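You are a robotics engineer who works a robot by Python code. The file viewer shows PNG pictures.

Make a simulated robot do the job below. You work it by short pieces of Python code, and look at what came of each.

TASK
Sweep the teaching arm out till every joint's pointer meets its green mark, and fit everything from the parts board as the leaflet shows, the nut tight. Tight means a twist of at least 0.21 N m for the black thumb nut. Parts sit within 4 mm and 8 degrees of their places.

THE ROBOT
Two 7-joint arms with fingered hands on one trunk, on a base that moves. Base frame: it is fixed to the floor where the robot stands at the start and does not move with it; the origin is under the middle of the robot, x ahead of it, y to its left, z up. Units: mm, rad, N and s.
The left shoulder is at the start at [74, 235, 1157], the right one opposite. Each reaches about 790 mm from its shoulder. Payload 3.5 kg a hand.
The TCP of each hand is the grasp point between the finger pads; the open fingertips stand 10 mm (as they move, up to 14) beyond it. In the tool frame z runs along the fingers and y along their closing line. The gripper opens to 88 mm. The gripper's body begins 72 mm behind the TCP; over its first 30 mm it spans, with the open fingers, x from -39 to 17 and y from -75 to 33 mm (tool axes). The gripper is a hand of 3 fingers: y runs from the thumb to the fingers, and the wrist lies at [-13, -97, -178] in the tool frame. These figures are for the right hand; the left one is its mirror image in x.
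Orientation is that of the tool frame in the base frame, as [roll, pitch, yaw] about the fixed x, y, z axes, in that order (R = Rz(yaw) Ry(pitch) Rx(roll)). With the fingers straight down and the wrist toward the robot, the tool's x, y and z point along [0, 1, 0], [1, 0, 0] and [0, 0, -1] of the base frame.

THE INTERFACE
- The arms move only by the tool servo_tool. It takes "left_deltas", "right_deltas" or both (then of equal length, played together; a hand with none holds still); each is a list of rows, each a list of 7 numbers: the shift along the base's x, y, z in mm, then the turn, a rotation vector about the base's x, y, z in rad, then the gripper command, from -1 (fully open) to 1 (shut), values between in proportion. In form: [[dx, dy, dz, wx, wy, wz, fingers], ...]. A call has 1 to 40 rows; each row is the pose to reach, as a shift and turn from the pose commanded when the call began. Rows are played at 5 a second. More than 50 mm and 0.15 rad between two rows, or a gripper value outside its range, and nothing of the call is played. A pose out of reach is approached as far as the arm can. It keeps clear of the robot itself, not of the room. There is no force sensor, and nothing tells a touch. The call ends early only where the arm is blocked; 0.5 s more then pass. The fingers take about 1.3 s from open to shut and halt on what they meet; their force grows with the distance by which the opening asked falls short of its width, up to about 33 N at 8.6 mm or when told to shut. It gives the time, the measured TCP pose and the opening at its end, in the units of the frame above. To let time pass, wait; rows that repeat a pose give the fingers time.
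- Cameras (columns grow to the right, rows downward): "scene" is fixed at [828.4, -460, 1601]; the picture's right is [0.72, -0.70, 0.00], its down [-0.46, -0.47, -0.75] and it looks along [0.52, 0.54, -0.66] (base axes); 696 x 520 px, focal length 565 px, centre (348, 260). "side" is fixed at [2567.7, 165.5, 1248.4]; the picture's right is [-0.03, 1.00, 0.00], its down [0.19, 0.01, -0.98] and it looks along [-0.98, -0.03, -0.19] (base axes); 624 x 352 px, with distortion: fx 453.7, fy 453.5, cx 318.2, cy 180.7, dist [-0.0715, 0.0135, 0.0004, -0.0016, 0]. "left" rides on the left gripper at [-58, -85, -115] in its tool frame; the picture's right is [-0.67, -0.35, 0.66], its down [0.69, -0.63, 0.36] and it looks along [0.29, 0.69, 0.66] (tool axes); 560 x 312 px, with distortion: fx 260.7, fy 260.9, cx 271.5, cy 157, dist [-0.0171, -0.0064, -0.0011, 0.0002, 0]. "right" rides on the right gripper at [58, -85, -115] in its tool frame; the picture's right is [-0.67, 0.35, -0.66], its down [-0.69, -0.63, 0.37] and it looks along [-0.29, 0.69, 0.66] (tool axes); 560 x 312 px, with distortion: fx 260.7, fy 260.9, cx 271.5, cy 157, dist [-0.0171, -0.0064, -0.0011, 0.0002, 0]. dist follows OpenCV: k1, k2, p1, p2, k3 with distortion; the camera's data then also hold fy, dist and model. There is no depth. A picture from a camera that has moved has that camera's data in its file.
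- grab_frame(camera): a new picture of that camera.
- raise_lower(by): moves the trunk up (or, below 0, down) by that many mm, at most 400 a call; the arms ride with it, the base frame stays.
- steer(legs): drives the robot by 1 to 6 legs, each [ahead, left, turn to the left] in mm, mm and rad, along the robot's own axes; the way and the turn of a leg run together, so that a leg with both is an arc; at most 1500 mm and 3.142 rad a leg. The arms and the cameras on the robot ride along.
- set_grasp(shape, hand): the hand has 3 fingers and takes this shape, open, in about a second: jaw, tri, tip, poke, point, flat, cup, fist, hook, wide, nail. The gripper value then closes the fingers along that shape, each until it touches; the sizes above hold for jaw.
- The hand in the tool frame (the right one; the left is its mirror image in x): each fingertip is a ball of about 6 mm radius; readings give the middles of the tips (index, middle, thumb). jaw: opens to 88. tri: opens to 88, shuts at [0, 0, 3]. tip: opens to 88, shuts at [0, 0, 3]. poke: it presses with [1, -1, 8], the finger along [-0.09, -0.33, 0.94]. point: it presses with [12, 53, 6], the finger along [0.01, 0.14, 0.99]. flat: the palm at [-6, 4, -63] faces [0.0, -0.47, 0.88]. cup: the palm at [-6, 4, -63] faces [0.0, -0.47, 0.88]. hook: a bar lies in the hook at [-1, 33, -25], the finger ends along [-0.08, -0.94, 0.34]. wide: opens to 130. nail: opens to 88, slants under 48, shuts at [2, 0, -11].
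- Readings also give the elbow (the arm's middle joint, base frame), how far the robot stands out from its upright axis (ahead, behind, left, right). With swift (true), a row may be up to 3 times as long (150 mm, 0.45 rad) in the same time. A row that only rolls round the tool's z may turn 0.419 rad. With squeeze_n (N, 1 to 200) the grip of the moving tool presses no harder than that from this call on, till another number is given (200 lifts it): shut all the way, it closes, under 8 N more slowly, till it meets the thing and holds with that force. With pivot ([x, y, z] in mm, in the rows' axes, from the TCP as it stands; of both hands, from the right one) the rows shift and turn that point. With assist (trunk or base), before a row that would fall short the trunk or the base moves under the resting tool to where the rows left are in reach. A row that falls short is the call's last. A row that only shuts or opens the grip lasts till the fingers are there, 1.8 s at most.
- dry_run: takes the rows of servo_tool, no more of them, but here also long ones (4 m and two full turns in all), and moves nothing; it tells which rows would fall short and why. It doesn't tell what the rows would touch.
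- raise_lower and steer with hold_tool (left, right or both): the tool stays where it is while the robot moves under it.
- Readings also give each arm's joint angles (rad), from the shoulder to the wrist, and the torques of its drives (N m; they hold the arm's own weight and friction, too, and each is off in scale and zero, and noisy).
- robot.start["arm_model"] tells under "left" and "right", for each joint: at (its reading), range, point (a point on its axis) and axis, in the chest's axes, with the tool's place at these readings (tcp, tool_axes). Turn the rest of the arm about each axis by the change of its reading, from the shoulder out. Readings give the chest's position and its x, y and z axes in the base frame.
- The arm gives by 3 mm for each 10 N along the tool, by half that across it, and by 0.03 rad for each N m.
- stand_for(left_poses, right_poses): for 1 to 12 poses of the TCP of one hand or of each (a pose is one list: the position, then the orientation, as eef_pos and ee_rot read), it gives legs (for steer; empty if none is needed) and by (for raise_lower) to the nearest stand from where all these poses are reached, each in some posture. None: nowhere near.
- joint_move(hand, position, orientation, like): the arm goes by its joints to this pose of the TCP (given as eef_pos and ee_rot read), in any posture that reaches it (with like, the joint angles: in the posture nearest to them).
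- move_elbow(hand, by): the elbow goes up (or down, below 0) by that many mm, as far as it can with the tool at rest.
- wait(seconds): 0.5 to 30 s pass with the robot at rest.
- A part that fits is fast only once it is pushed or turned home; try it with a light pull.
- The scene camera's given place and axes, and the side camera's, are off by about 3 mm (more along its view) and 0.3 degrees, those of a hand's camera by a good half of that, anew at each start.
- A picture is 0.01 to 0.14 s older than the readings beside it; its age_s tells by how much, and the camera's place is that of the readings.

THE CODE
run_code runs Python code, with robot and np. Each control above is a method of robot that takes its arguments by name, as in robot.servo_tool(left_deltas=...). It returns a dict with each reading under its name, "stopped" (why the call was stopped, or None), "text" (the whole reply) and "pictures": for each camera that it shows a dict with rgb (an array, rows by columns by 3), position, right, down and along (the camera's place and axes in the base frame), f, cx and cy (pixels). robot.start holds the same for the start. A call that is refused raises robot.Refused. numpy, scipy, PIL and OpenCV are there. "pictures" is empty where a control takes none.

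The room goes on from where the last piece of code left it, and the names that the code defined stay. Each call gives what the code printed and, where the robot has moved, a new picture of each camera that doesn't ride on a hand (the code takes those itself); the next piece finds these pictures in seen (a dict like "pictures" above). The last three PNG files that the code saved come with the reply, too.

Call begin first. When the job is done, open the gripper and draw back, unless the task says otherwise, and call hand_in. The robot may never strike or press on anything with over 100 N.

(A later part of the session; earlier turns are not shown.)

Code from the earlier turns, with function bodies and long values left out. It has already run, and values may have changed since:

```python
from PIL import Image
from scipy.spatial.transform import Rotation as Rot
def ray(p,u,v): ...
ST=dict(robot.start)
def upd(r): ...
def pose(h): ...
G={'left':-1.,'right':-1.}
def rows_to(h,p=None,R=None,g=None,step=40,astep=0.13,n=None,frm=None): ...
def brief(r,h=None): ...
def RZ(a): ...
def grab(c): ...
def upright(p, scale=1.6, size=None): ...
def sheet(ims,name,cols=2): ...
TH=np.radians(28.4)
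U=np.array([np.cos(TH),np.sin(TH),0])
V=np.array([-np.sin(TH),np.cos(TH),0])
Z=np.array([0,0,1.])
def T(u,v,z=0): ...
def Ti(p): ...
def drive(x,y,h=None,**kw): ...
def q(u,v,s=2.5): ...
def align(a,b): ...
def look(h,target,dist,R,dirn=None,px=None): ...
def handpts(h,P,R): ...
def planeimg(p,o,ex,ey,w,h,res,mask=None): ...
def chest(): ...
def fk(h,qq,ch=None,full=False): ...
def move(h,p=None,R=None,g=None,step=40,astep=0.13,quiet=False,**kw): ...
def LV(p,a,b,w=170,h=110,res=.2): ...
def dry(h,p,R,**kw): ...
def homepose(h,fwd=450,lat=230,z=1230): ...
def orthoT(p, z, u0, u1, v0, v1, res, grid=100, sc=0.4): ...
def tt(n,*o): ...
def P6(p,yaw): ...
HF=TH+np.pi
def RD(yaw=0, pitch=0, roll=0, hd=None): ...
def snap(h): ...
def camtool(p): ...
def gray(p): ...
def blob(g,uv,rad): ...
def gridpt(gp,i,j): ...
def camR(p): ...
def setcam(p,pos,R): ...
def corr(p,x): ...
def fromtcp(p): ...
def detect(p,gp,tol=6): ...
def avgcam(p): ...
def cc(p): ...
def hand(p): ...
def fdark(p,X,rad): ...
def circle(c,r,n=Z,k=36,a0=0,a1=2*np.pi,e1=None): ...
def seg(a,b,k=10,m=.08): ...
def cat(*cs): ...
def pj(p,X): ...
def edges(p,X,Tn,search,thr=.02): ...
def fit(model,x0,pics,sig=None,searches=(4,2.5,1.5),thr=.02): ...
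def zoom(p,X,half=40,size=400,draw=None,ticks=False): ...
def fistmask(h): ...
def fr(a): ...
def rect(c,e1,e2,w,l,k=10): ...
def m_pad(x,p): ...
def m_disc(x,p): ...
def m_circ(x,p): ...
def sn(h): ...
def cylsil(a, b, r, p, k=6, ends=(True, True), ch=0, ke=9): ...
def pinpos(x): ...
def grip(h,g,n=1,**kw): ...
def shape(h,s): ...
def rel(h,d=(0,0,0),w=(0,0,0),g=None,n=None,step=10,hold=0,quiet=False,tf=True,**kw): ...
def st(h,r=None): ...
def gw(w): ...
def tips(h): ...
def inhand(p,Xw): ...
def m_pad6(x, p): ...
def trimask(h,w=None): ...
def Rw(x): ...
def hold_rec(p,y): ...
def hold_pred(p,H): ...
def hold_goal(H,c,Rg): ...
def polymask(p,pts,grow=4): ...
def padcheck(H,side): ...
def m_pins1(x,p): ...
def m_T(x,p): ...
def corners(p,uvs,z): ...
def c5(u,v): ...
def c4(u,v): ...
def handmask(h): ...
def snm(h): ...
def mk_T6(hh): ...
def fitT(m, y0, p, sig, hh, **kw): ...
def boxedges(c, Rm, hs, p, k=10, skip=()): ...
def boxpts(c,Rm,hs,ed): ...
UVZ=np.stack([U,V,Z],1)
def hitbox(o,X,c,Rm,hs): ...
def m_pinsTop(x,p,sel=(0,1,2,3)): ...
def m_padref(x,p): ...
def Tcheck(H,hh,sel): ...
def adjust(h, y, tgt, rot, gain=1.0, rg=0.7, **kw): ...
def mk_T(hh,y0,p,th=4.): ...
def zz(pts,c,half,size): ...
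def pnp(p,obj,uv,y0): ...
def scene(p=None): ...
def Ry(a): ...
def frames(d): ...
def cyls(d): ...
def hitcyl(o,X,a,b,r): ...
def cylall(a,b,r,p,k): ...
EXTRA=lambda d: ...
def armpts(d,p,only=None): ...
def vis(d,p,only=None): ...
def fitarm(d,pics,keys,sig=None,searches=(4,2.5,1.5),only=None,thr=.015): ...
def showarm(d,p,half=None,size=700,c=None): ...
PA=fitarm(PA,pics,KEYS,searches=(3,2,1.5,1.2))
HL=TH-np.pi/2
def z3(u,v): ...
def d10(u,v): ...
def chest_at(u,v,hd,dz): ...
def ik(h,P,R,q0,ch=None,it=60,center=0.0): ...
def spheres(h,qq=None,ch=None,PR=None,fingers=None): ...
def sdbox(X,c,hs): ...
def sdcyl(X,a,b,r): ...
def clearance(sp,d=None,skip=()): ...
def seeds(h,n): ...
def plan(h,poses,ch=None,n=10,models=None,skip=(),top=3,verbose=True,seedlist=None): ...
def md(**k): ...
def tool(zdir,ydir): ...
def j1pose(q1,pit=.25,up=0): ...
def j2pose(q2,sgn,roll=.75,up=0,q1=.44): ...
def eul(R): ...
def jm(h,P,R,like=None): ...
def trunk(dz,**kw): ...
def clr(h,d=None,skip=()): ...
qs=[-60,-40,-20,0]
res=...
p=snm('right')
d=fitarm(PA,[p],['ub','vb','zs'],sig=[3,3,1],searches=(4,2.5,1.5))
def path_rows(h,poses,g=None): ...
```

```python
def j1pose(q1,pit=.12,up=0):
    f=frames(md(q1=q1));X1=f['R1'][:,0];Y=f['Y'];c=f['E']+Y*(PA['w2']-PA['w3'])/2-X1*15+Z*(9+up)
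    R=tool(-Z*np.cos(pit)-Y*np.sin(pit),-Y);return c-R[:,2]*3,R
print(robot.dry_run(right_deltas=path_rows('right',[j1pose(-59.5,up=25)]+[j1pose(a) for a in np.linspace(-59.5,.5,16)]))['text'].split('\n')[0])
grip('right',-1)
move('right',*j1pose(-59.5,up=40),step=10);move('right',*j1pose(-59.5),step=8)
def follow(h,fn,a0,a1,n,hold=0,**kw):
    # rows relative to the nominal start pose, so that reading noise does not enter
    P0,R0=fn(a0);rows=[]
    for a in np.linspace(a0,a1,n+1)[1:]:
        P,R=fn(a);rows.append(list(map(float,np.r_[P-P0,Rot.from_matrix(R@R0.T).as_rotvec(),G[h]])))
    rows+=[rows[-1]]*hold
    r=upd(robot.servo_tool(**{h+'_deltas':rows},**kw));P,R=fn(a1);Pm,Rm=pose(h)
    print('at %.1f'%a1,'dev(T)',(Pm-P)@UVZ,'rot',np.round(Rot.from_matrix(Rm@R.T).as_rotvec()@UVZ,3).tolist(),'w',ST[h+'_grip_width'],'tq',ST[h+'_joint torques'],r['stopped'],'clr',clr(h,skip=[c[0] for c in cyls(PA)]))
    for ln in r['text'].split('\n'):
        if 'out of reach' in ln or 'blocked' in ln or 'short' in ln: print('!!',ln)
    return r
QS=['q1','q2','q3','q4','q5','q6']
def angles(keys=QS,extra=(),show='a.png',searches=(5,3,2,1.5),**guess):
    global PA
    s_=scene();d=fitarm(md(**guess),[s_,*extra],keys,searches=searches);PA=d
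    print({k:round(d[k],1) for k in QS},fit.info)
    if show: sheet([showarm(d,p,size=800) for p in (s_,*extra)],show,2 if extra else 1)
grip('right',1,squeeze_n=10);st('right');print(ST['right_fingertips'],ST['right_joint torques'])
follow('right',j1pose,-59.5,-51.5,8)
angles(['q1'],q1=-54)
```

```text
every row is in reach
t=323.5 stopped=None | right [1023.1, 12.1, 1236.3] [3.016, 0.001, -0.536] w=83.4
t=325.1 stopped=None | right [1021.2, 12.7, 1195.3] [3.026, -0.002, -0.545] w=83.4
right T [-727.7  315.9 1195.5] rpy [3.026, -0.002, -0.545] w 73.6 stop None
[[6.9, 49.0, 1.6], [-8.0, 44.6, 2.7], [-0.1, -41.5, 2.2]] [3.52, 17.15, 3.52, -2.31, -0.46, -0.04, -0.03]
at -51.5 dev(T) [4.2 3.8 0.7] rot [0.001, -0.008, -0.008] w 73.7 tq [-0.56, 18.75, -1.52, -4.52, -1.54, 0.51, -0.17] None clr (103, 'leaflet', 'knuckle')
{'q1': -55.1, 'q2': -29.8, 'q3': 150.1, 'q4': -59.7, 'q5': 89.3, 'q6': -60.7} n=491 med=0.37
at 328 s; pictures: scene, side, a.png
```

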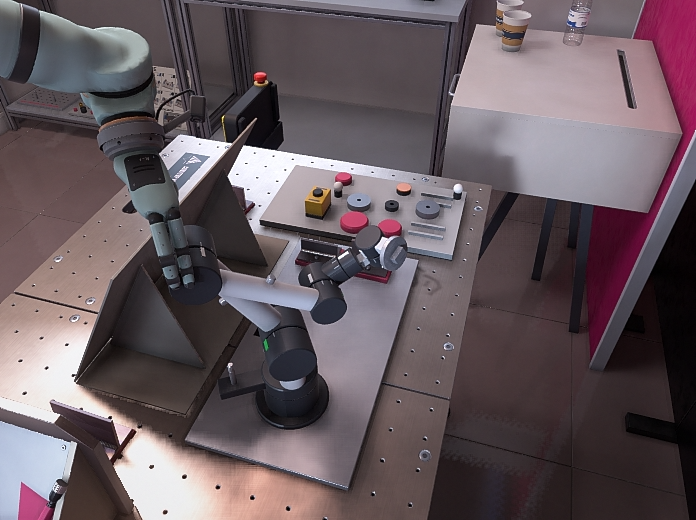

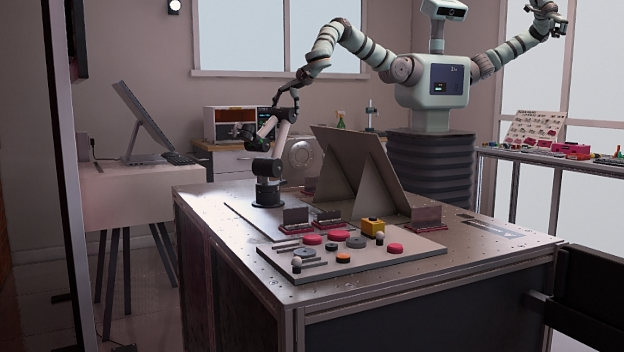

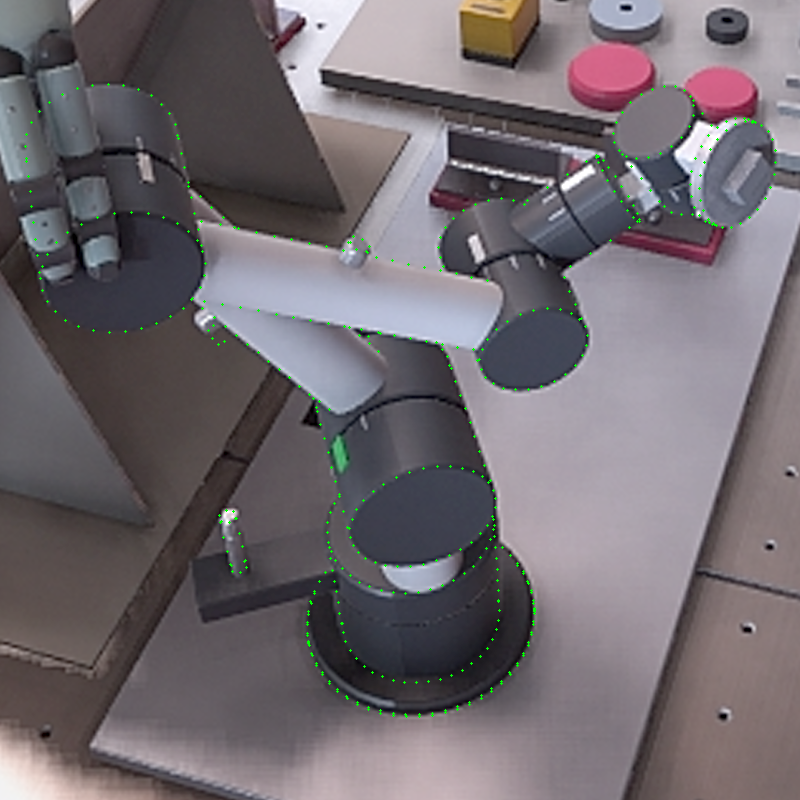

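```python
a=-51.5
for b in(-42,-33,-24,-12):
    follow('right',j1pose,a,b,8);a=b
    angles(['q1'],q1=b-1.5,show=None)
follow('right',j1pose,a,0.5,10);a=.5
angles(['q1'],q1=-1)
```

```text
at -42.0 dev(T) [3.8 4.9 0.5] rot [-0.002, -0.005, -0.014] w 74.1 tq [0.28, 18.87, -1.12, -4.56, -1.15, 0.34, -0.16] None clr (106, 'leaflet', 'knuckle')
{'q1': -45.0, 'q2': -29.8, 'q3': 150.1, 'q4': -59.7, 'q5': 89.3, 'q6': -60.7} n=491 med=0.34
at -33.0 dev(T) [3.3 4.7 1.4] rot [-0.003, -0.007, -0.016] w 74.1 tq [0.29, 19.23, -0.32, -5.29, -1.17, 0.06, -0.08] None clr (112, 'leaflet', 'knuckle')
{'q1': -36.1, 'q2': -29.8, 'q3': 150.1, 'q4': -59.7, 'q5': 89.3, 'q6': -60.7} n=477 med=0.33
at -24.0 dev(T) [3.6 6.5 1.3] rot [-0.002, -0.009, -0.01] w 73.6 tq [-0.07, 20.72, -0.97, -7.12, -1.52, -0.1, -0.02] None clr (118, 'leaflet', 'knuckle')
{'q1': -28.6, 'q2': -29.8, 'q3': 150.1, 'q4': -59.7, 'q5': 89.3, 'q6': -60.7} n=464 med=0.36
at -12.0 dev(T) [1.  5.4 1.2] rot [-0.001, -0.01, -0.01] w 74.0 tq [-0.2, 19.22, 0.59, -6.9, -0.93, -0.39, -0.02] None clr (134, 'leaflet', 'knuckle')
{'q1': -15.2, 'q2': -29.8, 'q3': 150.1, 'q4': -59.7, 'q5': 89.3, 'q6': -60.7} n=475 med=0.41
at 0.5 dev(T) [0.2 2.4 0.6] rot [-0.001, -0.006, -0.004] w 73.9 tq [0.12, 17.65, 1.31, -4.85, -0.21, -0.56, 0.0] None clr (154, 'leaflet', 'cam')
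{'q1': -1.1, 'q2': -29.8, 'q3': 150.1, 'q4': -59.7, 'q5': 89.3, 'q6': -60.7} n=468 med=0.39
at 338 s; pictures: scene, side, a.png
```

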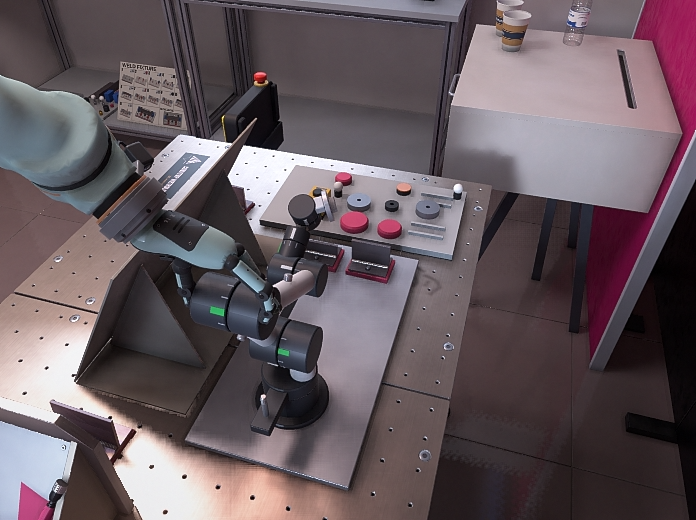

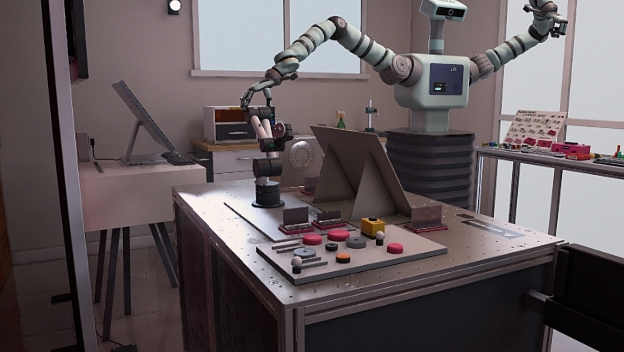

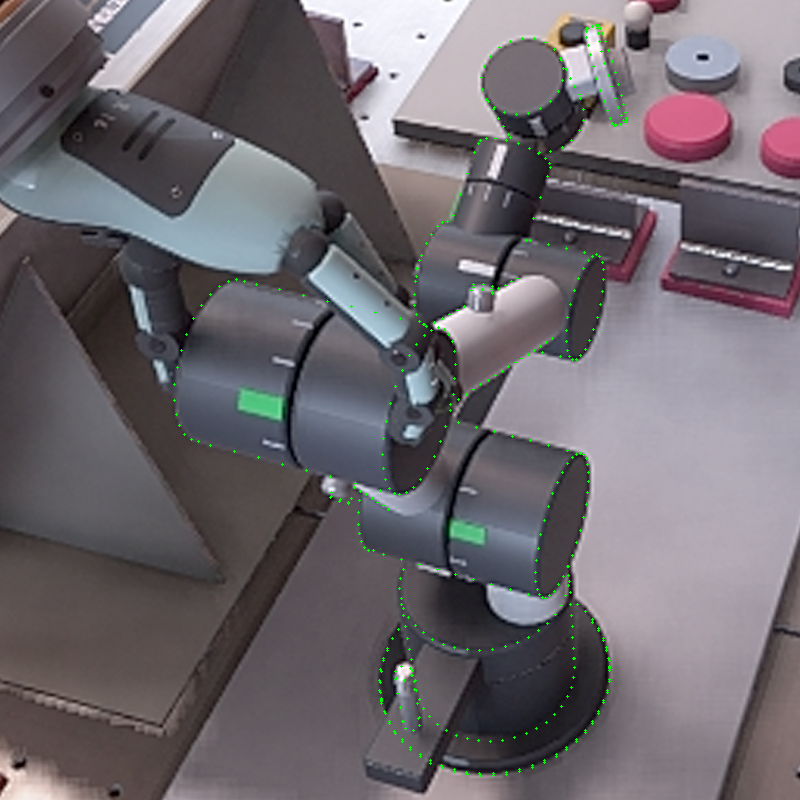

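```python
follow('right',j1pose,0.5,2.8,3);angles(['q1'],q1=0.5,show=None)
follow('right',j1pose,2.8,0.8,2)
grip('right',-1,2)
rel('right',(0,0,70),step=15)
angles(show=None)
qs=[-30,-10,10,30];res=plan('right',[j2pose(-30,1,up=70)]+[j2pose(a,1) for a in qs],None,n=10,models=[PA]+[md(q2=a) for a in qs])
print(ST['right_joint angles'])
```

```text
at 2.8 dev(T) [0.2 5.7 0.4] rot [0.002, -0.004, -0.002] w 74.0 tq [0.88, 18.03, 1.81, -6.8, -0.31, -1.05, 0.08] None clr (153, 'leaflet', 'cam')
{'q1': 0.4, 'q2': -29.8, 'q3': 150.1, 'q4': -59.7, 'q5': 89.3, 'q6': -60.7} n=471 med=0.41
at 0.8 dev(T) [-0.4  2.9  0.6] rot [0.0, -0.005, 0.004] w 73.3 tq [-0.26, 17.32, 0.94, -3.89, -0.07, -0.24, 0.14] None clr (154, 'leaflet', 'cam')
right T [-783.3  222.3 1264.4] rpy [3.024, -0.007, 0.511] w 80.4 stop None
{'q1': 0.5, 'q2': -29.8, 'q3': 150.3, 'q4': -59.4, 'q5': 91.2, 'q6': -59.4} n=476 med=0.38
  margin 0.20 (11, 'el', 'knuckle') [1.52, 1.47, 2.25, 1.56, 1.6, 2.31, -0.51] -> [1.44, 0.92, 2.08, 0.97, 1.43, 1.04, 0.72] elbowT [-750.  561. 1429.]
  margin 0.09 (11, 'el', 'knuckle') [1.59, 1.5, 2.23, 1.56, 0.09, -2.27, -2.02] -> [0.94, 0.84, 1.44, 0.97, -0.19, -1.56, -1.41] elbowT [-756.  561. 1437.]
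[0.471, 2.316, -1.522, 1.271, -1.274, 0.585, -2.452]
at 347 s; pictures: scene, side
```

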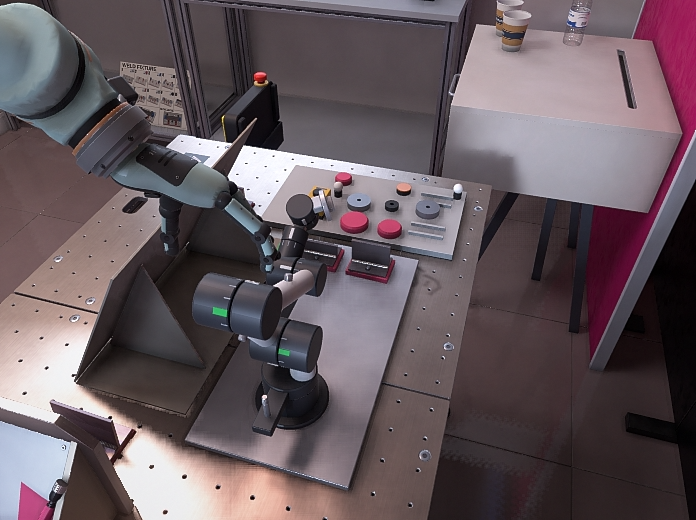

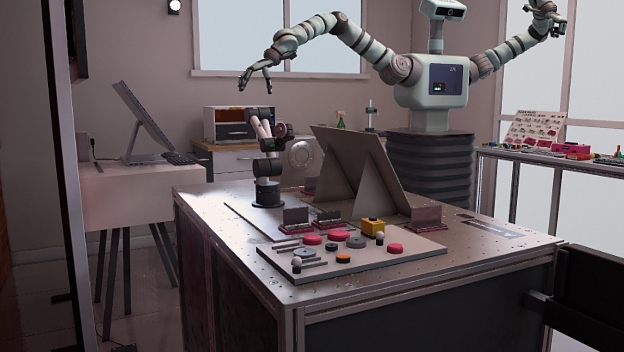

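```python
def j2pose(q2,up=0,roll=.7,k=.6):
    f=frames(md(q2=q2));Y=f['Y'];Rh=f['R1']@Ry(q2*k);c=f['E']+Y*22
    R=tool(-Rh[:,2]*np.cos(roll)-Y*np.sin(roll),Rh[:,0]);return c-R[:,2]*(3+up),R
def interp(a,b,n):
    (P0,R0),(P1,R1)=a,b;w=Rot.from_matrix(R1@R0.T).as_rotvec()
    return [(P0+(P1-P0)*t,Rot.from_rotvec(w*t).as_matrix()@R0) for t in np.linspace(0,1,n+1)[1:]]
def drypath(h,poses): return robot.dry_run(**{h+'_deltas':path_rows(h,poses)})['text'].split('\n')[0]
path=[j2pose(-30,75),j2pose(-30,35)]+[j2pose(a) for a in np.linspace(-30,34,12)]+[j2pose(30,70)]
print(drypath('right',interp(pose('right'),path[0],14)+path[1:]))
res=plan('right',path,None,n=25,models=[PA,PA]+[md(q2=a) for a in np.linspace(-30,34,12)]+[md(q2=30)],top=4)
```

```text
right hand would fall short: row 27 (row 27: joint 1 at its end (1 is at the shoulder); short by 16.0 mm and 0.052 rad; another posture of the arm reaches the last pose; with assist the robot looks for a place from which the rows are in reach)
  margin 0.87 (11, 'el', 'knuckle') [-0.14, 0.77, 1.69, 1.62, 1.61, -1.89, -0.75] -> [0.34, 1.07, 0.79, 1.25, 1.01, -1.91, -0.54] elbowT [-909.  607. 1155.]
  margin 0.61 (11, 'el', 'knuckle') [-0.54, 0.76, 1.49, 1.62, 1.72, -1.41, -0.8] -> [0.19, 1.2, 0.65, 1.24, 1.19, -1.79, -0.44] elbowT [-1007.   619.  1188.]
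  margin 0.41 (11, 'el', 'knuckle') [0.35, 0.88, 1.93, 1.61, 1.46, -2.45, -0.78] -> [0.52, 0.94, 0.95, 1.26, 0.78, -1.99, -0.7] elbowT [-787.  590. 1190.]
  margin 0.51 (11, 'el', 'knuckle') [-0.49, 0.76, 1.51, 1.63, -2.29, 1.47, 1.5] -> [-0.31, 1.67, 0.32, 1.21, -2.18, 1.21, 2.14] elbowT [-996.  618. 1180.]
at 349 s; pictures: scene, side
```

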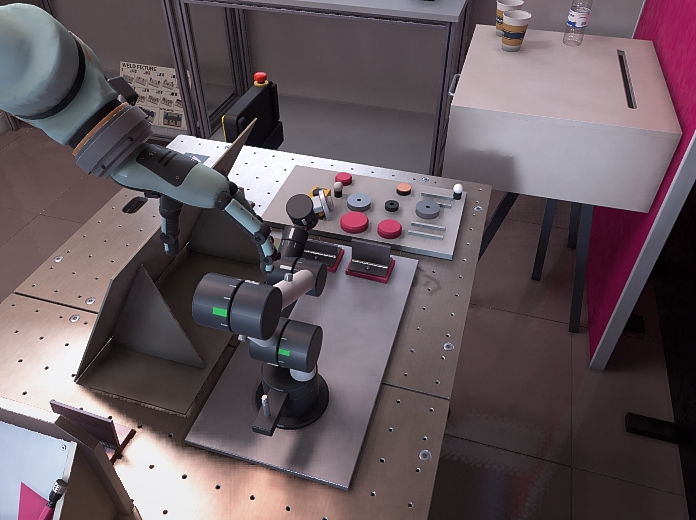

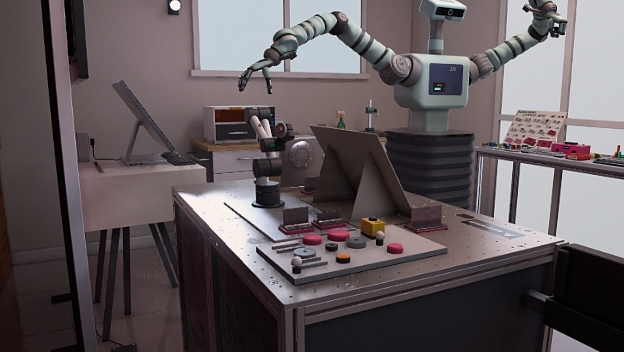

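```python
def j2pose(q2,up=0,roll=.7,k=.4,off=-6):
    f=frames(md(q2=q2));Y=f['Y'];Rh=f['R1']@Ry(q2*k+off);c=f['E']+Y*22
    R=tool(-Rh[:,2]*np.cos(roll)-Y*np.sin(roll),Rh[:,0]);return c-R[:,2]*(3+up),R
path=[j2pose(-30,75),j2pose(-30,35)]+[j2pose(a) for a in np.linspace(-30,36,12)]+[j2pose(30,70)]
t=drypath('right',interp(pose('right'),path[0],14)+path[1:]);print(t)
if 'every' in t:
    rel('right',(0,20,15),quiet=True)
    move('right',*path[0],g=gw(76));print(clr('right'),ST['right_joint angles'])
    move('right',*j2pose(-30),step=10);print(clr('right'))
    grip('right',gw(58),1);st('right');print(ST['right_joint torques'])
    follow('right',j2pose,-30,-22,10);angles(['q2'],q2=-26)
```

```text
every row is in reach
t=355.5 stopped=None | right [980.6, -38.6, 1240.1] [2.737, 0.658, 1.816] w=78.4
(83, 'el', 'knuckle') [0.073, 2.347, -1.813, 1.618, -1.119, -1.25, -2.704]
t=357.5 stopped=None | right [1019.4, -74.4, 1183.8] [2.737, 0.658, 1.816] w=78.5
(10, 'el', 'knuckle')
right T [-771.2  240.5 1183.3] rpy [2.733, 0.659, 1.813] w 60.0 stop None
[-0.5, 18.85, -0.32, -3.3, 0.38, -0.27, 0.06]
at -22.0 dev(T) [-7.8 -0.6 -2.4] rot [0.004, -0.001, -0.001] w 60.8 tq [6.15, 25.05, 10.18, -6.08, 1.13, -3.3, 0.11] None clr (112, 'ped', 'cam')
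{'q1': 0.5, 'q2': -27.2, 'q3': 150.3, 'q4': -59.4, 'q5': 91.2, 'q6': -59.4} n=483 med=0.39
at 361 s; pictures: scene, side, a.png
```

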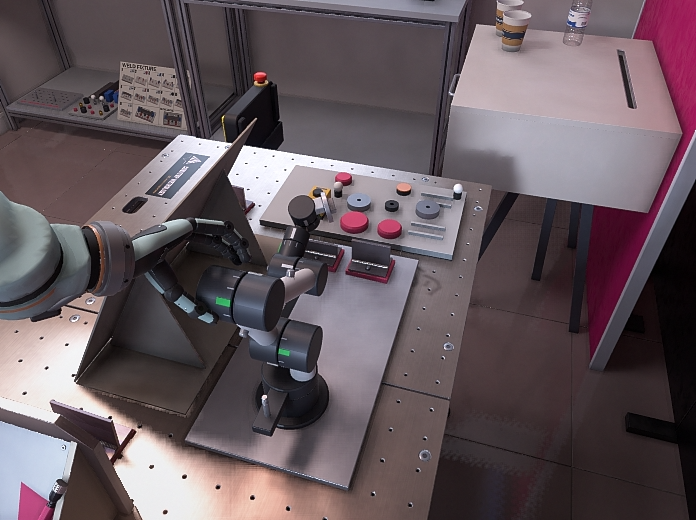

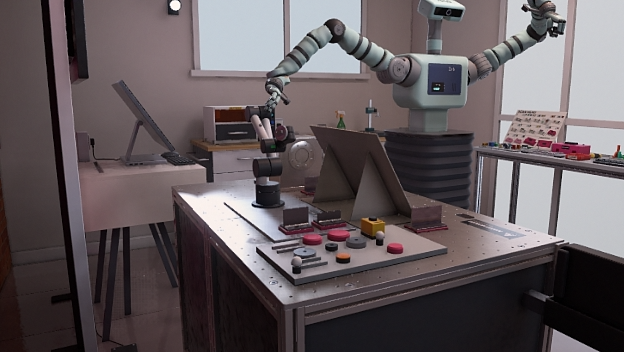

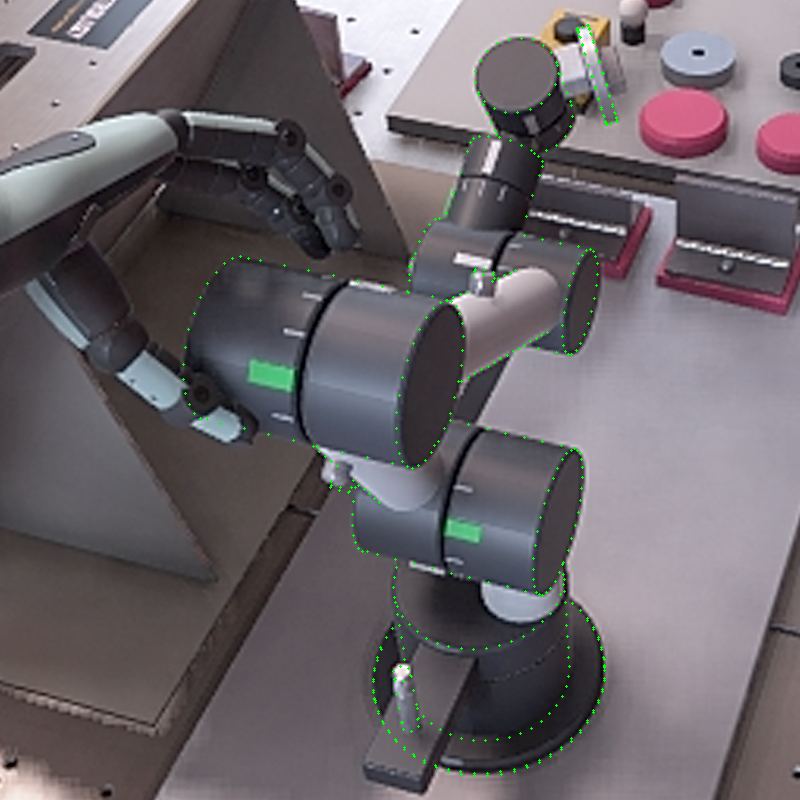

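```python
print(ST['right_fingertips'])
follow('right',j2pose,-22,-16,8);angles(['q2'],q2=-21,show=None);print(ST['right_fingertips'])
follow('right',j2pose,-16,-8,10);angles(['q2'],q2=-12);print(ST['right_fingertips'])
```

```text
[[7.4, 35.0, 3.3], [-8.1, 34.6, 4.5], [0.4, -40.7, 1.8]]
at -16.0 dev(T) [-8.  -1.6  0.6] rot [0.001, 0.005, -0.01] w 60.7 tq [4.92, 19.72, 7.99, -4.17, 0.68, -2.35, 0.22] None clr (113, 'leaflet', 'cam')
{'q1': 0.5, 'q2': -19.6, 'q3': 150.3, 'q4': -59.4, 'q5': 91.2, 'q6': -59.4} n=470 med=0.43
[[7.4, 35.0, 3.3], [-8.1, 34.6, 4.5], [-0.6, -36.4, 2.5]]
at -8.0 dev(T) [-6.8 -0.6  2.2] rot [-0.006, 0.005, -0.008] w 58.2 tq [5.37, 15.26, 8.61, -1.32, 0.44, -2.47, 0.54] None clr (105, 'leaflet', 'cam')
{'q1': 0.5, 'q2': -11.6, 'q3': 150.3, 'q4': -59.4, 'q5': 91.2, 'q6': -59.4} n=470 med=0.40
[[7.4, 35.0, 3.3], [-8.1, 34.6, 4.5], [-1.1, -35.9, 2.5]]
at 366 s; pictures: scene, side, a.png
```

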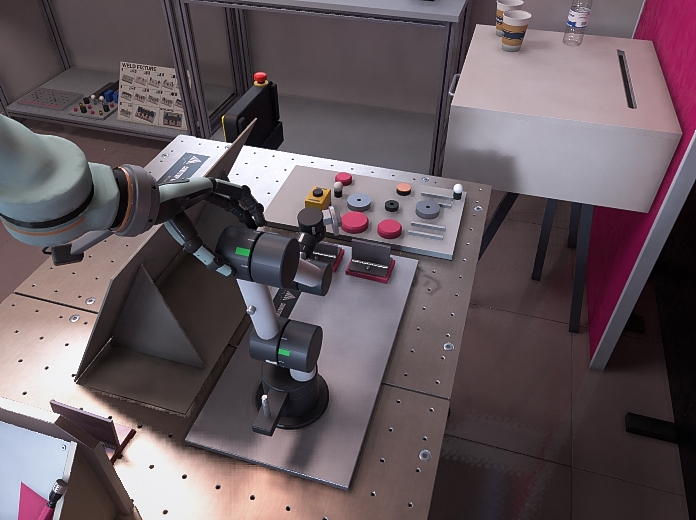

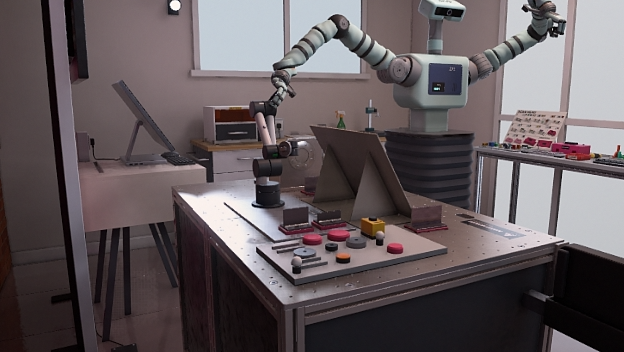

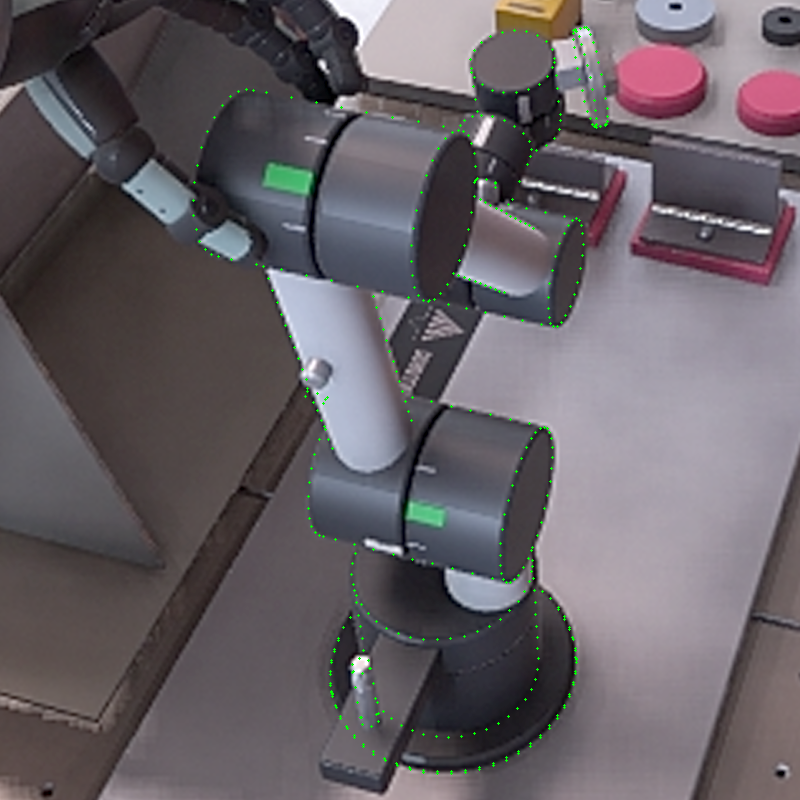

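```python
a=-8
for b in(2,9,16,24,30):
    r=follow('right',j2pose,a,b,12);a=b
    angles(['q2'],q2=b-3.3,show='a.png' if b==30 else None)
    if r['stopped'] or abs(PA['q2']-b)>7: break
```

```text
at 2.0 dev(T) [-4.9 -0.5  3.6] rot [-0.009, 0.006, -0.005] w 56.5 tq [3.92, 13.61, 5.24, -0.88, 0.38, -1.45, 0.39] None clr (99, 'leaflet', 'cam')
{'q1': 0.5, 'q2': 0.2, 'q3': 150.3, 'q4': -59.4, 'q5': 91.2, 'q6': -59.4} n=470 med=0.50
at 9.0 dev(T) [-9.1  1.4  3.8] rot [-0.012, 0.013, -0.005] w 61.4 tq [7.77, 15.38, 9.62, -0.91, 0.88, -2.88, 0.47] None clr (99, 'leaflet', 'cam')
{'q1': 0.5, 'q2': 4.1, 'q3': 150.3, 'q4': -59.4, 'q5': 91.2, 'q6': -59.4} n=464 med=0.48
at 16.0 dev(T) [-6.   0.8  3.1] rot [-0.006, 0.003, -0.004] w 60.4 tq [6.74, 16.61, 6.75, -1.71, 0.73, -1.69, 0.28] None clr (98, 'leaflet', 'cam')
{'q1': 0.5, 'q2': 12.2, 'q3': 150.3, 'q4': -59.4, 'q5': 91.2, 'q6': -59.4} n=447 med=0.49
at 24.0 dev(T) [-4.8  0.2  4.8] rot [-0.002, 0.005, -0.003] w 58.4 tq [6.9, 13.86, 6.2, -1.84, 0.66, -1.07, 0.29] None clr (96, 'leaflet', 'cam')
{'q1': 0.5, 'q2': 21.6, 'q3': 150.3, 'q4': -59.4, 'q5': 91.2, 'q6': -59.4} n=440 med=0.48
at 30.0 dev(T) [-0.7  0.2  1.3] rot [-0.003, -0.0, 0.0] w 57.3 tq [4.75, 8.35, 2.25, -3.11, 0.32, -0.15, 0.13] None clr (88, 'leaflet', 'cam')
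{'q1': 0.5, 'q2': 30.6, 'q3': 150.3, 'q4': -59.4, 'q5': 91.2, 'q6': -59.4} n=433 med=0.43
at 380 s; pictures: scene, side, a.png
```

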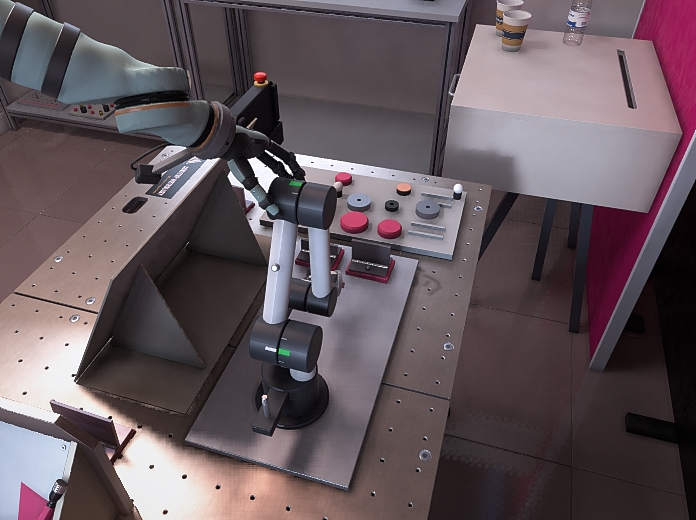

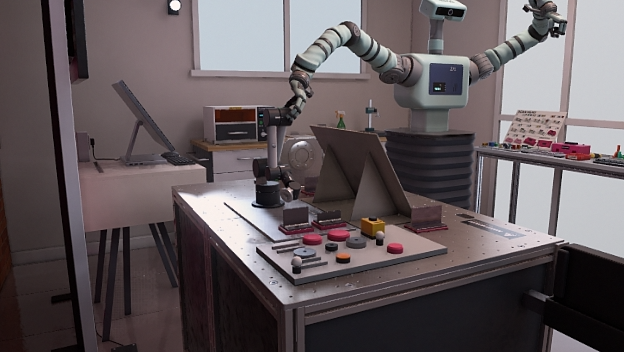

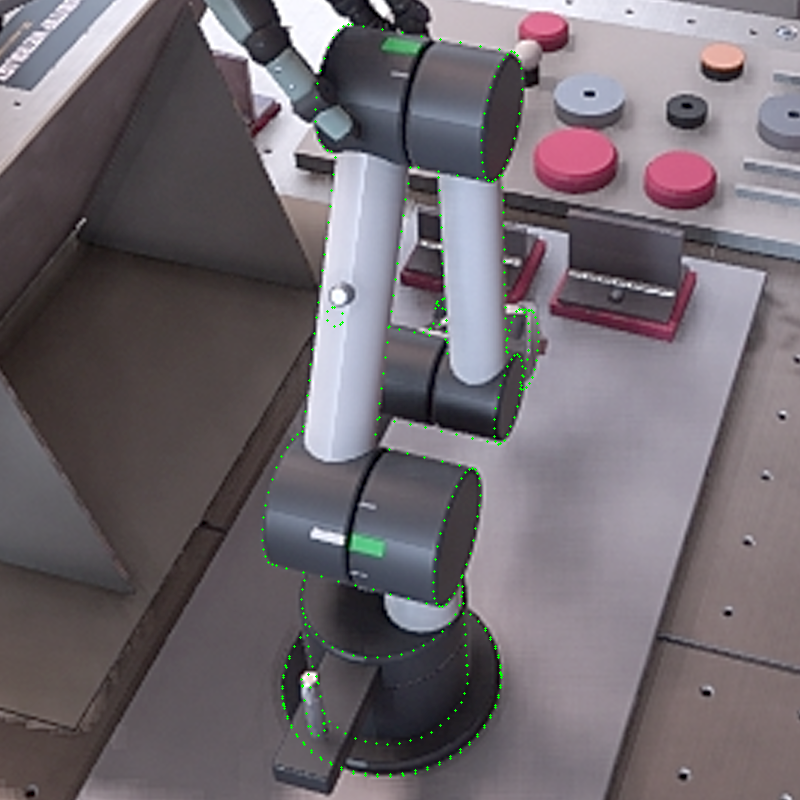

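```python
grip('right',gw(78),2)
move('right',*j2pose(30,75),step=15)
angles(show=None)
rel('right',(0,0,60),step=20,quiet=True)
P,R=look('right',T(-675,257,940),420,RD(0,0,hd=HL),dirn=-V*.25-Z*1+U*.2,px=(150,150));print(Ti(P),clearance(spheres('right',PR=(P,R))),dry('right',P,R))
```

```text
t=383.8 stopped=None | right [1167.3, 63.3, 1241.6] [-3.001, 0.699, 2.167] w=78.9
{'q1': -0.1, 'q2': 29.5, 'q3': 150.1, 'q4': -61.2, 'q5': 92.4, 'q6': -71.9} n=440 med=0.32
[-790.   303.1 1199.4] (132, 'leaflet', 'knuckle') every row is in reach
at 385 s; pictures: scene, side
```

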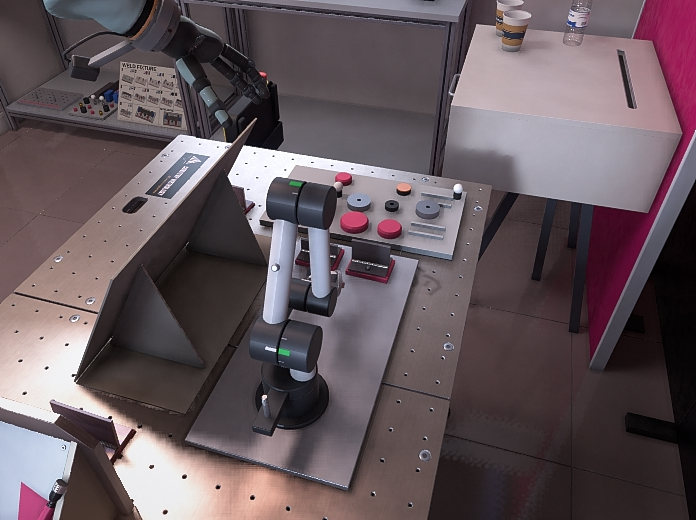

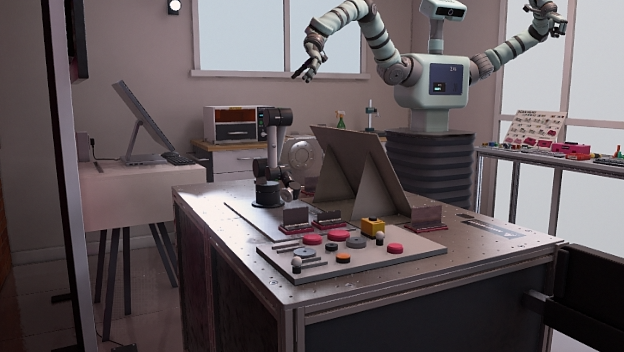

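```python
PA.update(q4=-60,q5=90,q6=-60)
move('right',P+Z*80,R);move('right',P,R)
p=snm('right');PW1=p;print(clr('right'))
Image.fromarray(zoom(p,T(-690,240,975),70,900)).save('a.png')
rel('right',(0,0,150),step=30,quiet=True)
HOMEQ={'right':[2.11,1.47,-1.12,1.955,-2.115,2.03,-2.82],'left':[2.14,1.48,-1.27,1.99,2.25,-1.85,1.59]}
jm('right',*homepose('right',430,230,1260),like=HOMEQ['right'])
r=drive(*T(-870,1330)[:2]);r=drive(*T(400,1330)[:2]);r=drive(*T(720,1330)[:2],HL);r=drive(*T(720,560)[:2],HL)
s_=scene();Image.fromarray(zoom(s_,(360,90),110,880,ticks=True)).save('b.png')
```

```text
t=388.4 stopped=None | right [972.2, -28.4, 1279.6] [-2.868, -0.132, 0.564] w=78.9
t=389.5 stopped=None | right [973.1, -27.8, 1198.5] [-2.875, -0.134, 0.567] w=78.9
(132, 'leaflet', 'knuckle')
right T [-444.8  850.1 1459.4] rpy [3.141, -0.001, 2.069] w 78.9 stop None
  q [1.963, 1.389, -1.189, 1.855, -2.098, 1.909, -2.824] elbow [-697.  624. 1521.]
base [411.8, 839.5, 0.496] T [-870.9 1333.2    0. ] None t 397.5
base [1531.4, 1436.8, 0.496] T [ 398.  1326.1    0. ] None t 404.5
base [1815.4, 1590.6, -1.074] T [ 721.  1326.3    0. ] None t 410.4
base [2178.1, 921.8, -1.064] T [721.9 565.5   0. ] None t 415.3
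at 415 s; pictures: scene, side, a.png, b.png
```

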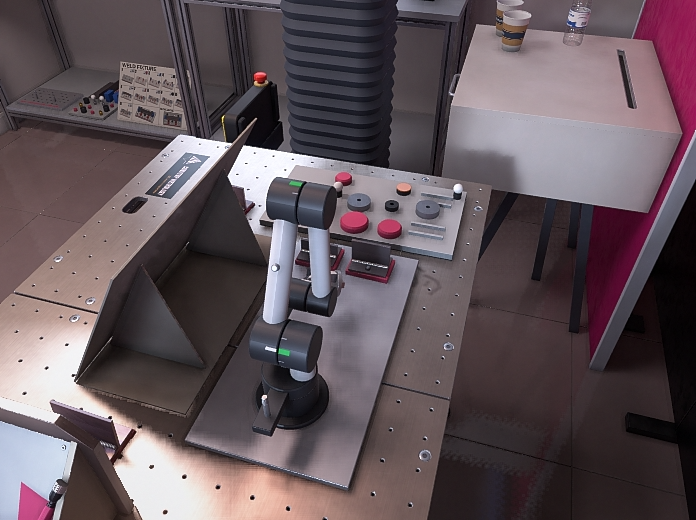

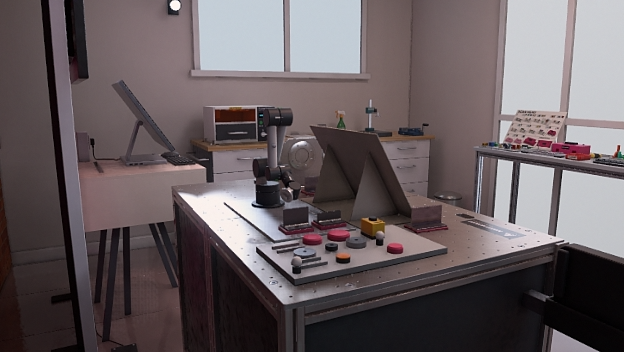

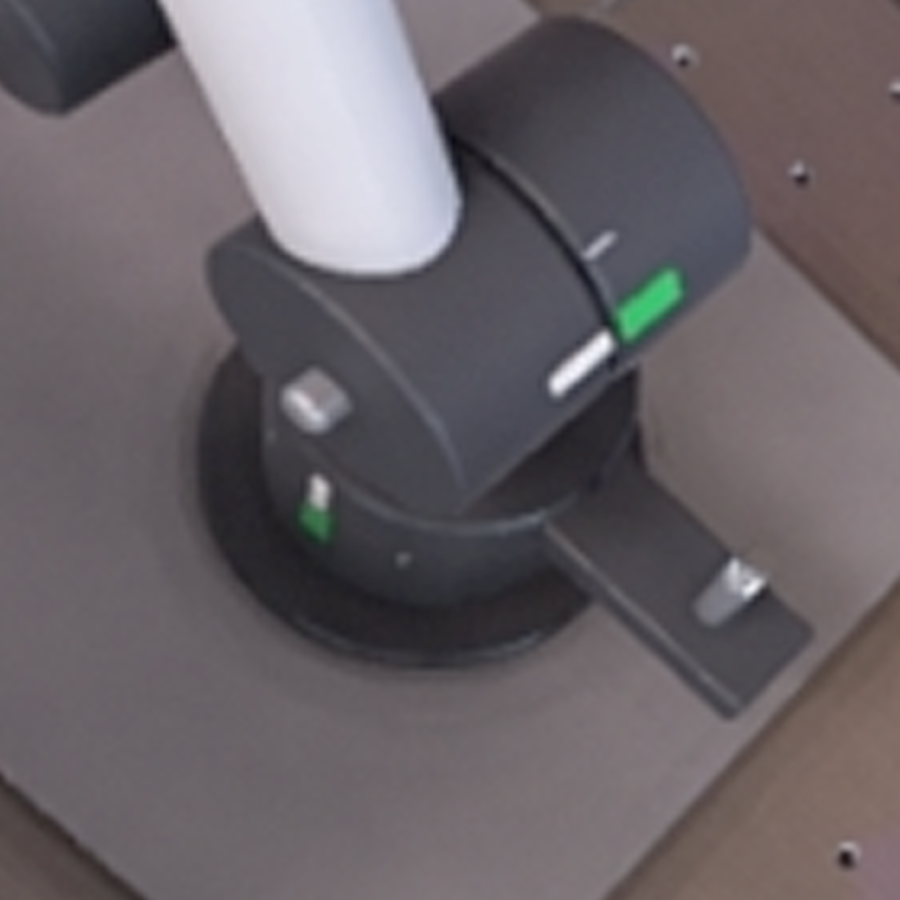

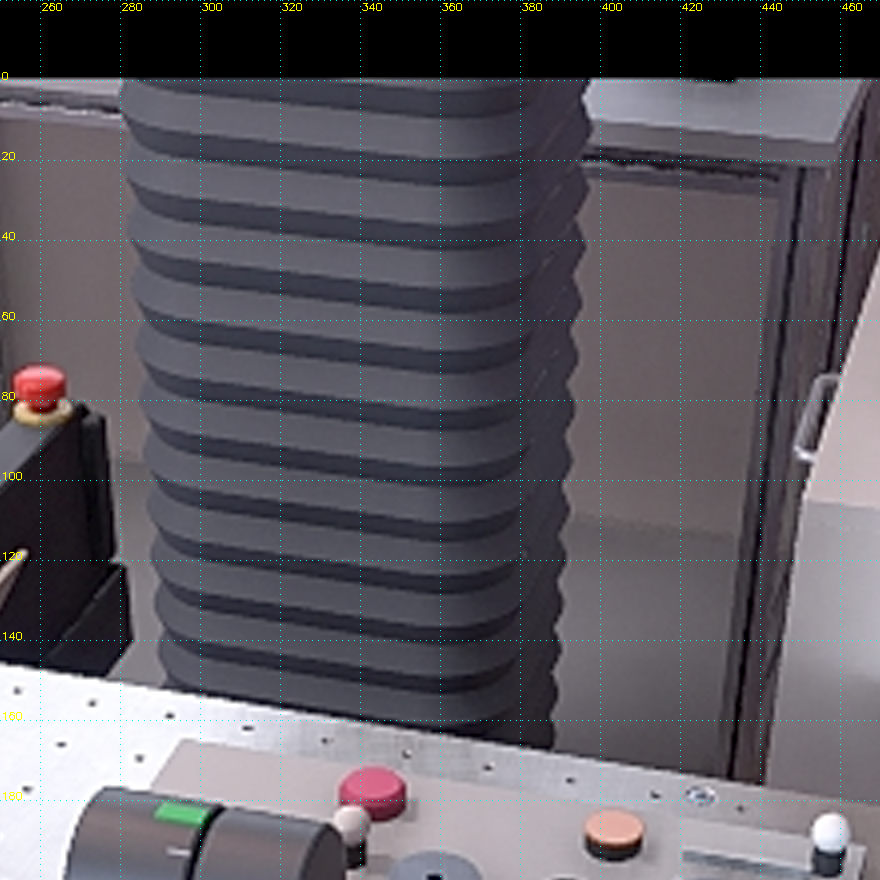

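```python
def support(u,v,c):
    o,d=ray(s_,u,v);n=np.cross(d,Z);n/=np.linalg.norm(n);return round(float((o-c)@n),1),(n@UVZ).round(2).tolist()
c=T(721.9,565.5,0);print(support(285,68,c),support(393.5,80,c))
c=T(717,510.7,0);print(support(309,80,c),support(412,80,c))
PA.update(q1=.44,q2=30,q3=150)
def j3pose(q3,up=0,sg=1,a0=62,k=.8):
    f=frames(md(q3=q3));Y=f['Y'];a=np.radians(a0+(q3-150)*k);dirn=f['R1']@np.array([np.sin(a),0,np.cos(a)])
    R=tool(-dirn,sg*Y);c=f['W']+Y*.3+dirn*(12+up);return c-R[:,2]*3,R
qs=np.linspace(150,57,7)
for sg in(1,-1):
  for dz in(50,200):
    print(sg,dz);plan('right',[j3pose(150,60,sg)]+[j3pose(a,0,sg) for a in qs]+[j3pose(60,60,sg)],chest_at(228,410,HL,dz),n=10,models=[PA]+[md(q3=a) for a in qs]+[md(q3=60)],top=2)
```

```text
(-219.3, [0.4, -0.92, 0.0]) (162.0, [0.22, -0.98, 0.0])
(-187.4, [0.36, -0.93, 0.0]) (173.9, [0.18, -0.98, 0.0])
1 50
  margin 0.49 (5, 'j6', 'body') [1.33, 0.34, 1.88, 1.79, 1.08, 0.71, -1.36] -> [2.29, 0.96, 1.75, 1.08, -0.55, 2.2, -2.51] elbowT [ -71.   62. 1101.]
  margin 0.39 (5, 'j6', 'body') [0.55, 0.39, 1.16, 1.79, 1.36, 1.78, -1.71] -> [2.22, 0.95, 1.69, 1.08, -0.48, 2.23, -2.6] elbowT [-135.  216.  954.]
1 200
  margin 0.55 (5, 'j6', 'body') [0.79, 0.18, 1.65, 1.53, 1.26, 1.07, -1.09] -> [1.83, 0.83, 1.86, 1.37, 0.05, 1.87, -2.44] elbowT [ -66.  165. 1111.]
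  margin 0.37 (5, 'j6', 'body') [0.35, 0.27, 1.09, 1.52, 1.48, 1.67, -1.2] -> [1.73, 0.81, 1.79, 1.37, 0.12, 1.96, -2.56] elbowT [-111.  274. 1069.]
-1 50
  margin 0.15 (-39, 'leaflet', 'arm') [-0.6, 0.68, 1.11, 2.02, -2.72, 1.01, 2.01] -> [-0.9, 1.43, 1.75, 1.22, -2.14, 2.37, 1.84] elbowT [-209.  536. 1039.]
  margin 0.08 (-36, 'leaflet', 'arm') [0.53, 0.46, 1.71, 2.04, 1.02, -1.93, -1.34] -> [-0.85, 1.43, 1.74, 1.22, 2.78, -2.41, 0.51] elbowT [-161.  238.  957.]
-1 200
  margin 0.07 (11, 'j6', 'knuckle') [1.09, 0.63, 2.44, 1.79, 2.71, 1.82, -0.44] -> [2.0, 1.2, 1.81, 1.5, 0.66, 2.39, 0.09] elbowT [-165.  123. 1211.]
  margin 0.18 (-15, 'leaflet', 'arm') [-0.27, 0.31, 1.07, 1.81, -2.68, 0.79, 1.53] -> [-0.68, 1.12, 1.36, 1.51, -2.02, 2.02, 1.98] elbowT [-127.  471. 1086.]
at 415 s; pictures: none, as the robot has not moved
```

```python
r=drive(*T(700,410)[:2],HL);r=drive(*T(330,405)[:2],HL);r=drive(*T(232,400)[:2]);print(ST['stands out'])
def j3pose(q3,up=0,sg=1,a0=52,k=.85):
    f=frames(md(q3=q3));Y=f['Y'];a=np.radians(a0+(q3-150)*k);dirn=f['R1']@np.array([np.sin(a),0,np.cos(a)])
    R=tool(-dirn,sg*Y);c=f['W']+Y*.3+dirn*(12+up);return c-R[:,2]*3,R
res=plan('right',[j3pose(150,200),j3pose(150,120),j3pose(150,60)]+[j3pose(a) for a in qs]+[j3pose(60,60)],None,n=20,models=[PA]*3+[md(q3=a) for a in qs]+[md(q3=60)],top=4)
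print(Ti(j3pose(150,200)[0]),Ti(pose('right')[0]))
```

```text
base [2236.8, 772.2, -1.075] T [702.4 406.    0. ] None t 417.7
base [1911.3, 598.1, -1.078] T [333.3 407.6   0. ] None t 420.3
base [1827.2, 539.9, -1.079] T [231.6 396.4   0. ] None t 422.0
[493.0, 264.0, 519.0, 531.0]
  margin 0.34 (20, 'j5', 'knuckle') [0.26, 0.22, 0.81, 1.98, 1.02, 2.42, -2.04] -> [1.66, 1.02, 2.08, 0.92, -0.38, 2.34, -2.62] elbowT [-100.  289. 1073.]
  margin 0.19 (20, 'j5', 'knuckle') [0.43, 0.09, 1.0, 1.98, -0.66, -2.05, 2.64] -> [1.49, 0.95, 1.86, 0.92, -1.36, -2.54, 2.26] elbowT [ -58.  245. 1083.]
  margin 0.11 (20, 'j5', 'knuckle') [1.77, 0.36, 2.46, 1.97, -0.28, 0.41, -0.11] -> [1.74, 1.06, 2.18, 0.91, -0.47, 2.29, -2.5] elbowT [ -36.   73. 1414.]
[-411.2  221.3 1145.9] [  -9.   -29.6 1457.5]
at 422 s; pictures: scene, side
```

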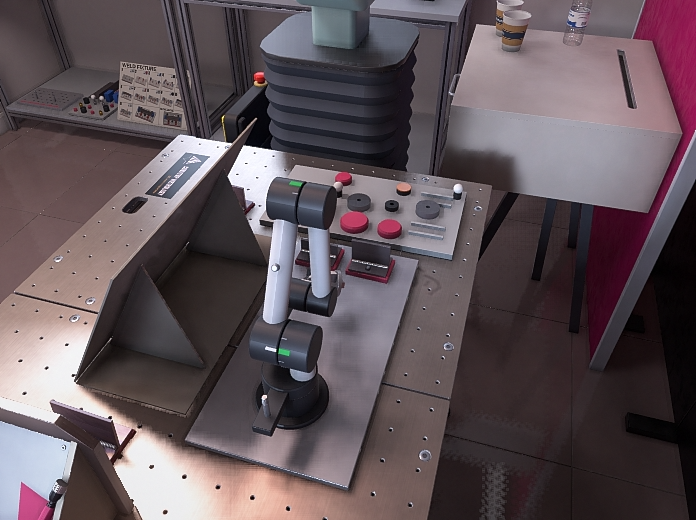

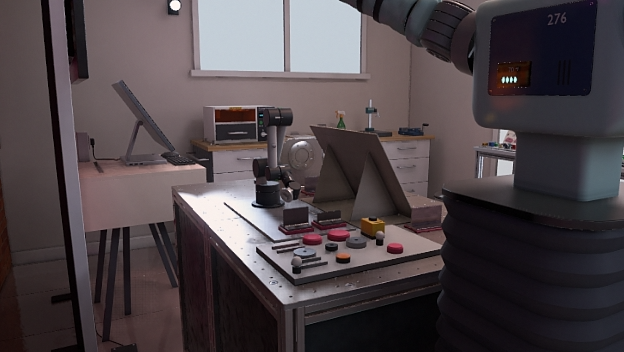

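```python
P,R=j3pose(150,200);P1=T(-350,110,1270)
q1_,e=ik('right',P1,R,res[0][2],center=.1);print(np.round(q1_,2),e,clearance(spheres('right',q1_)))
grip('right',-1)
jm('right',P1,R,like=q1_)
path=interp(pose('right'),j3pose(150,200),5)+[j3pose(150,a) for a in(160,120,80,40)]+[j3pose(a) for a in np.linspace(150,55,16)]+[j3pose(60,40),j3pose(60,70)]
print(drypath('right',path),clr('right'))
```

```text
[ 0.8  0.1  0.8  1.8  0.6  2.2 -2.1] 3.728618314073583e-05 (222, 'board', 'arm')
right T [-350.2  109.2 1270.7] rpy [3.138, -0.907, -2.637] w 88.0 stop None
  q [2.011, 0.154, 2.325, 1.812, -0.23, 0.967, -0.572] elbow [  52.   92. 1482.]
every row is in reach (255, 'el', 'knuckle')
at 430 s; pictures: scene, side
```

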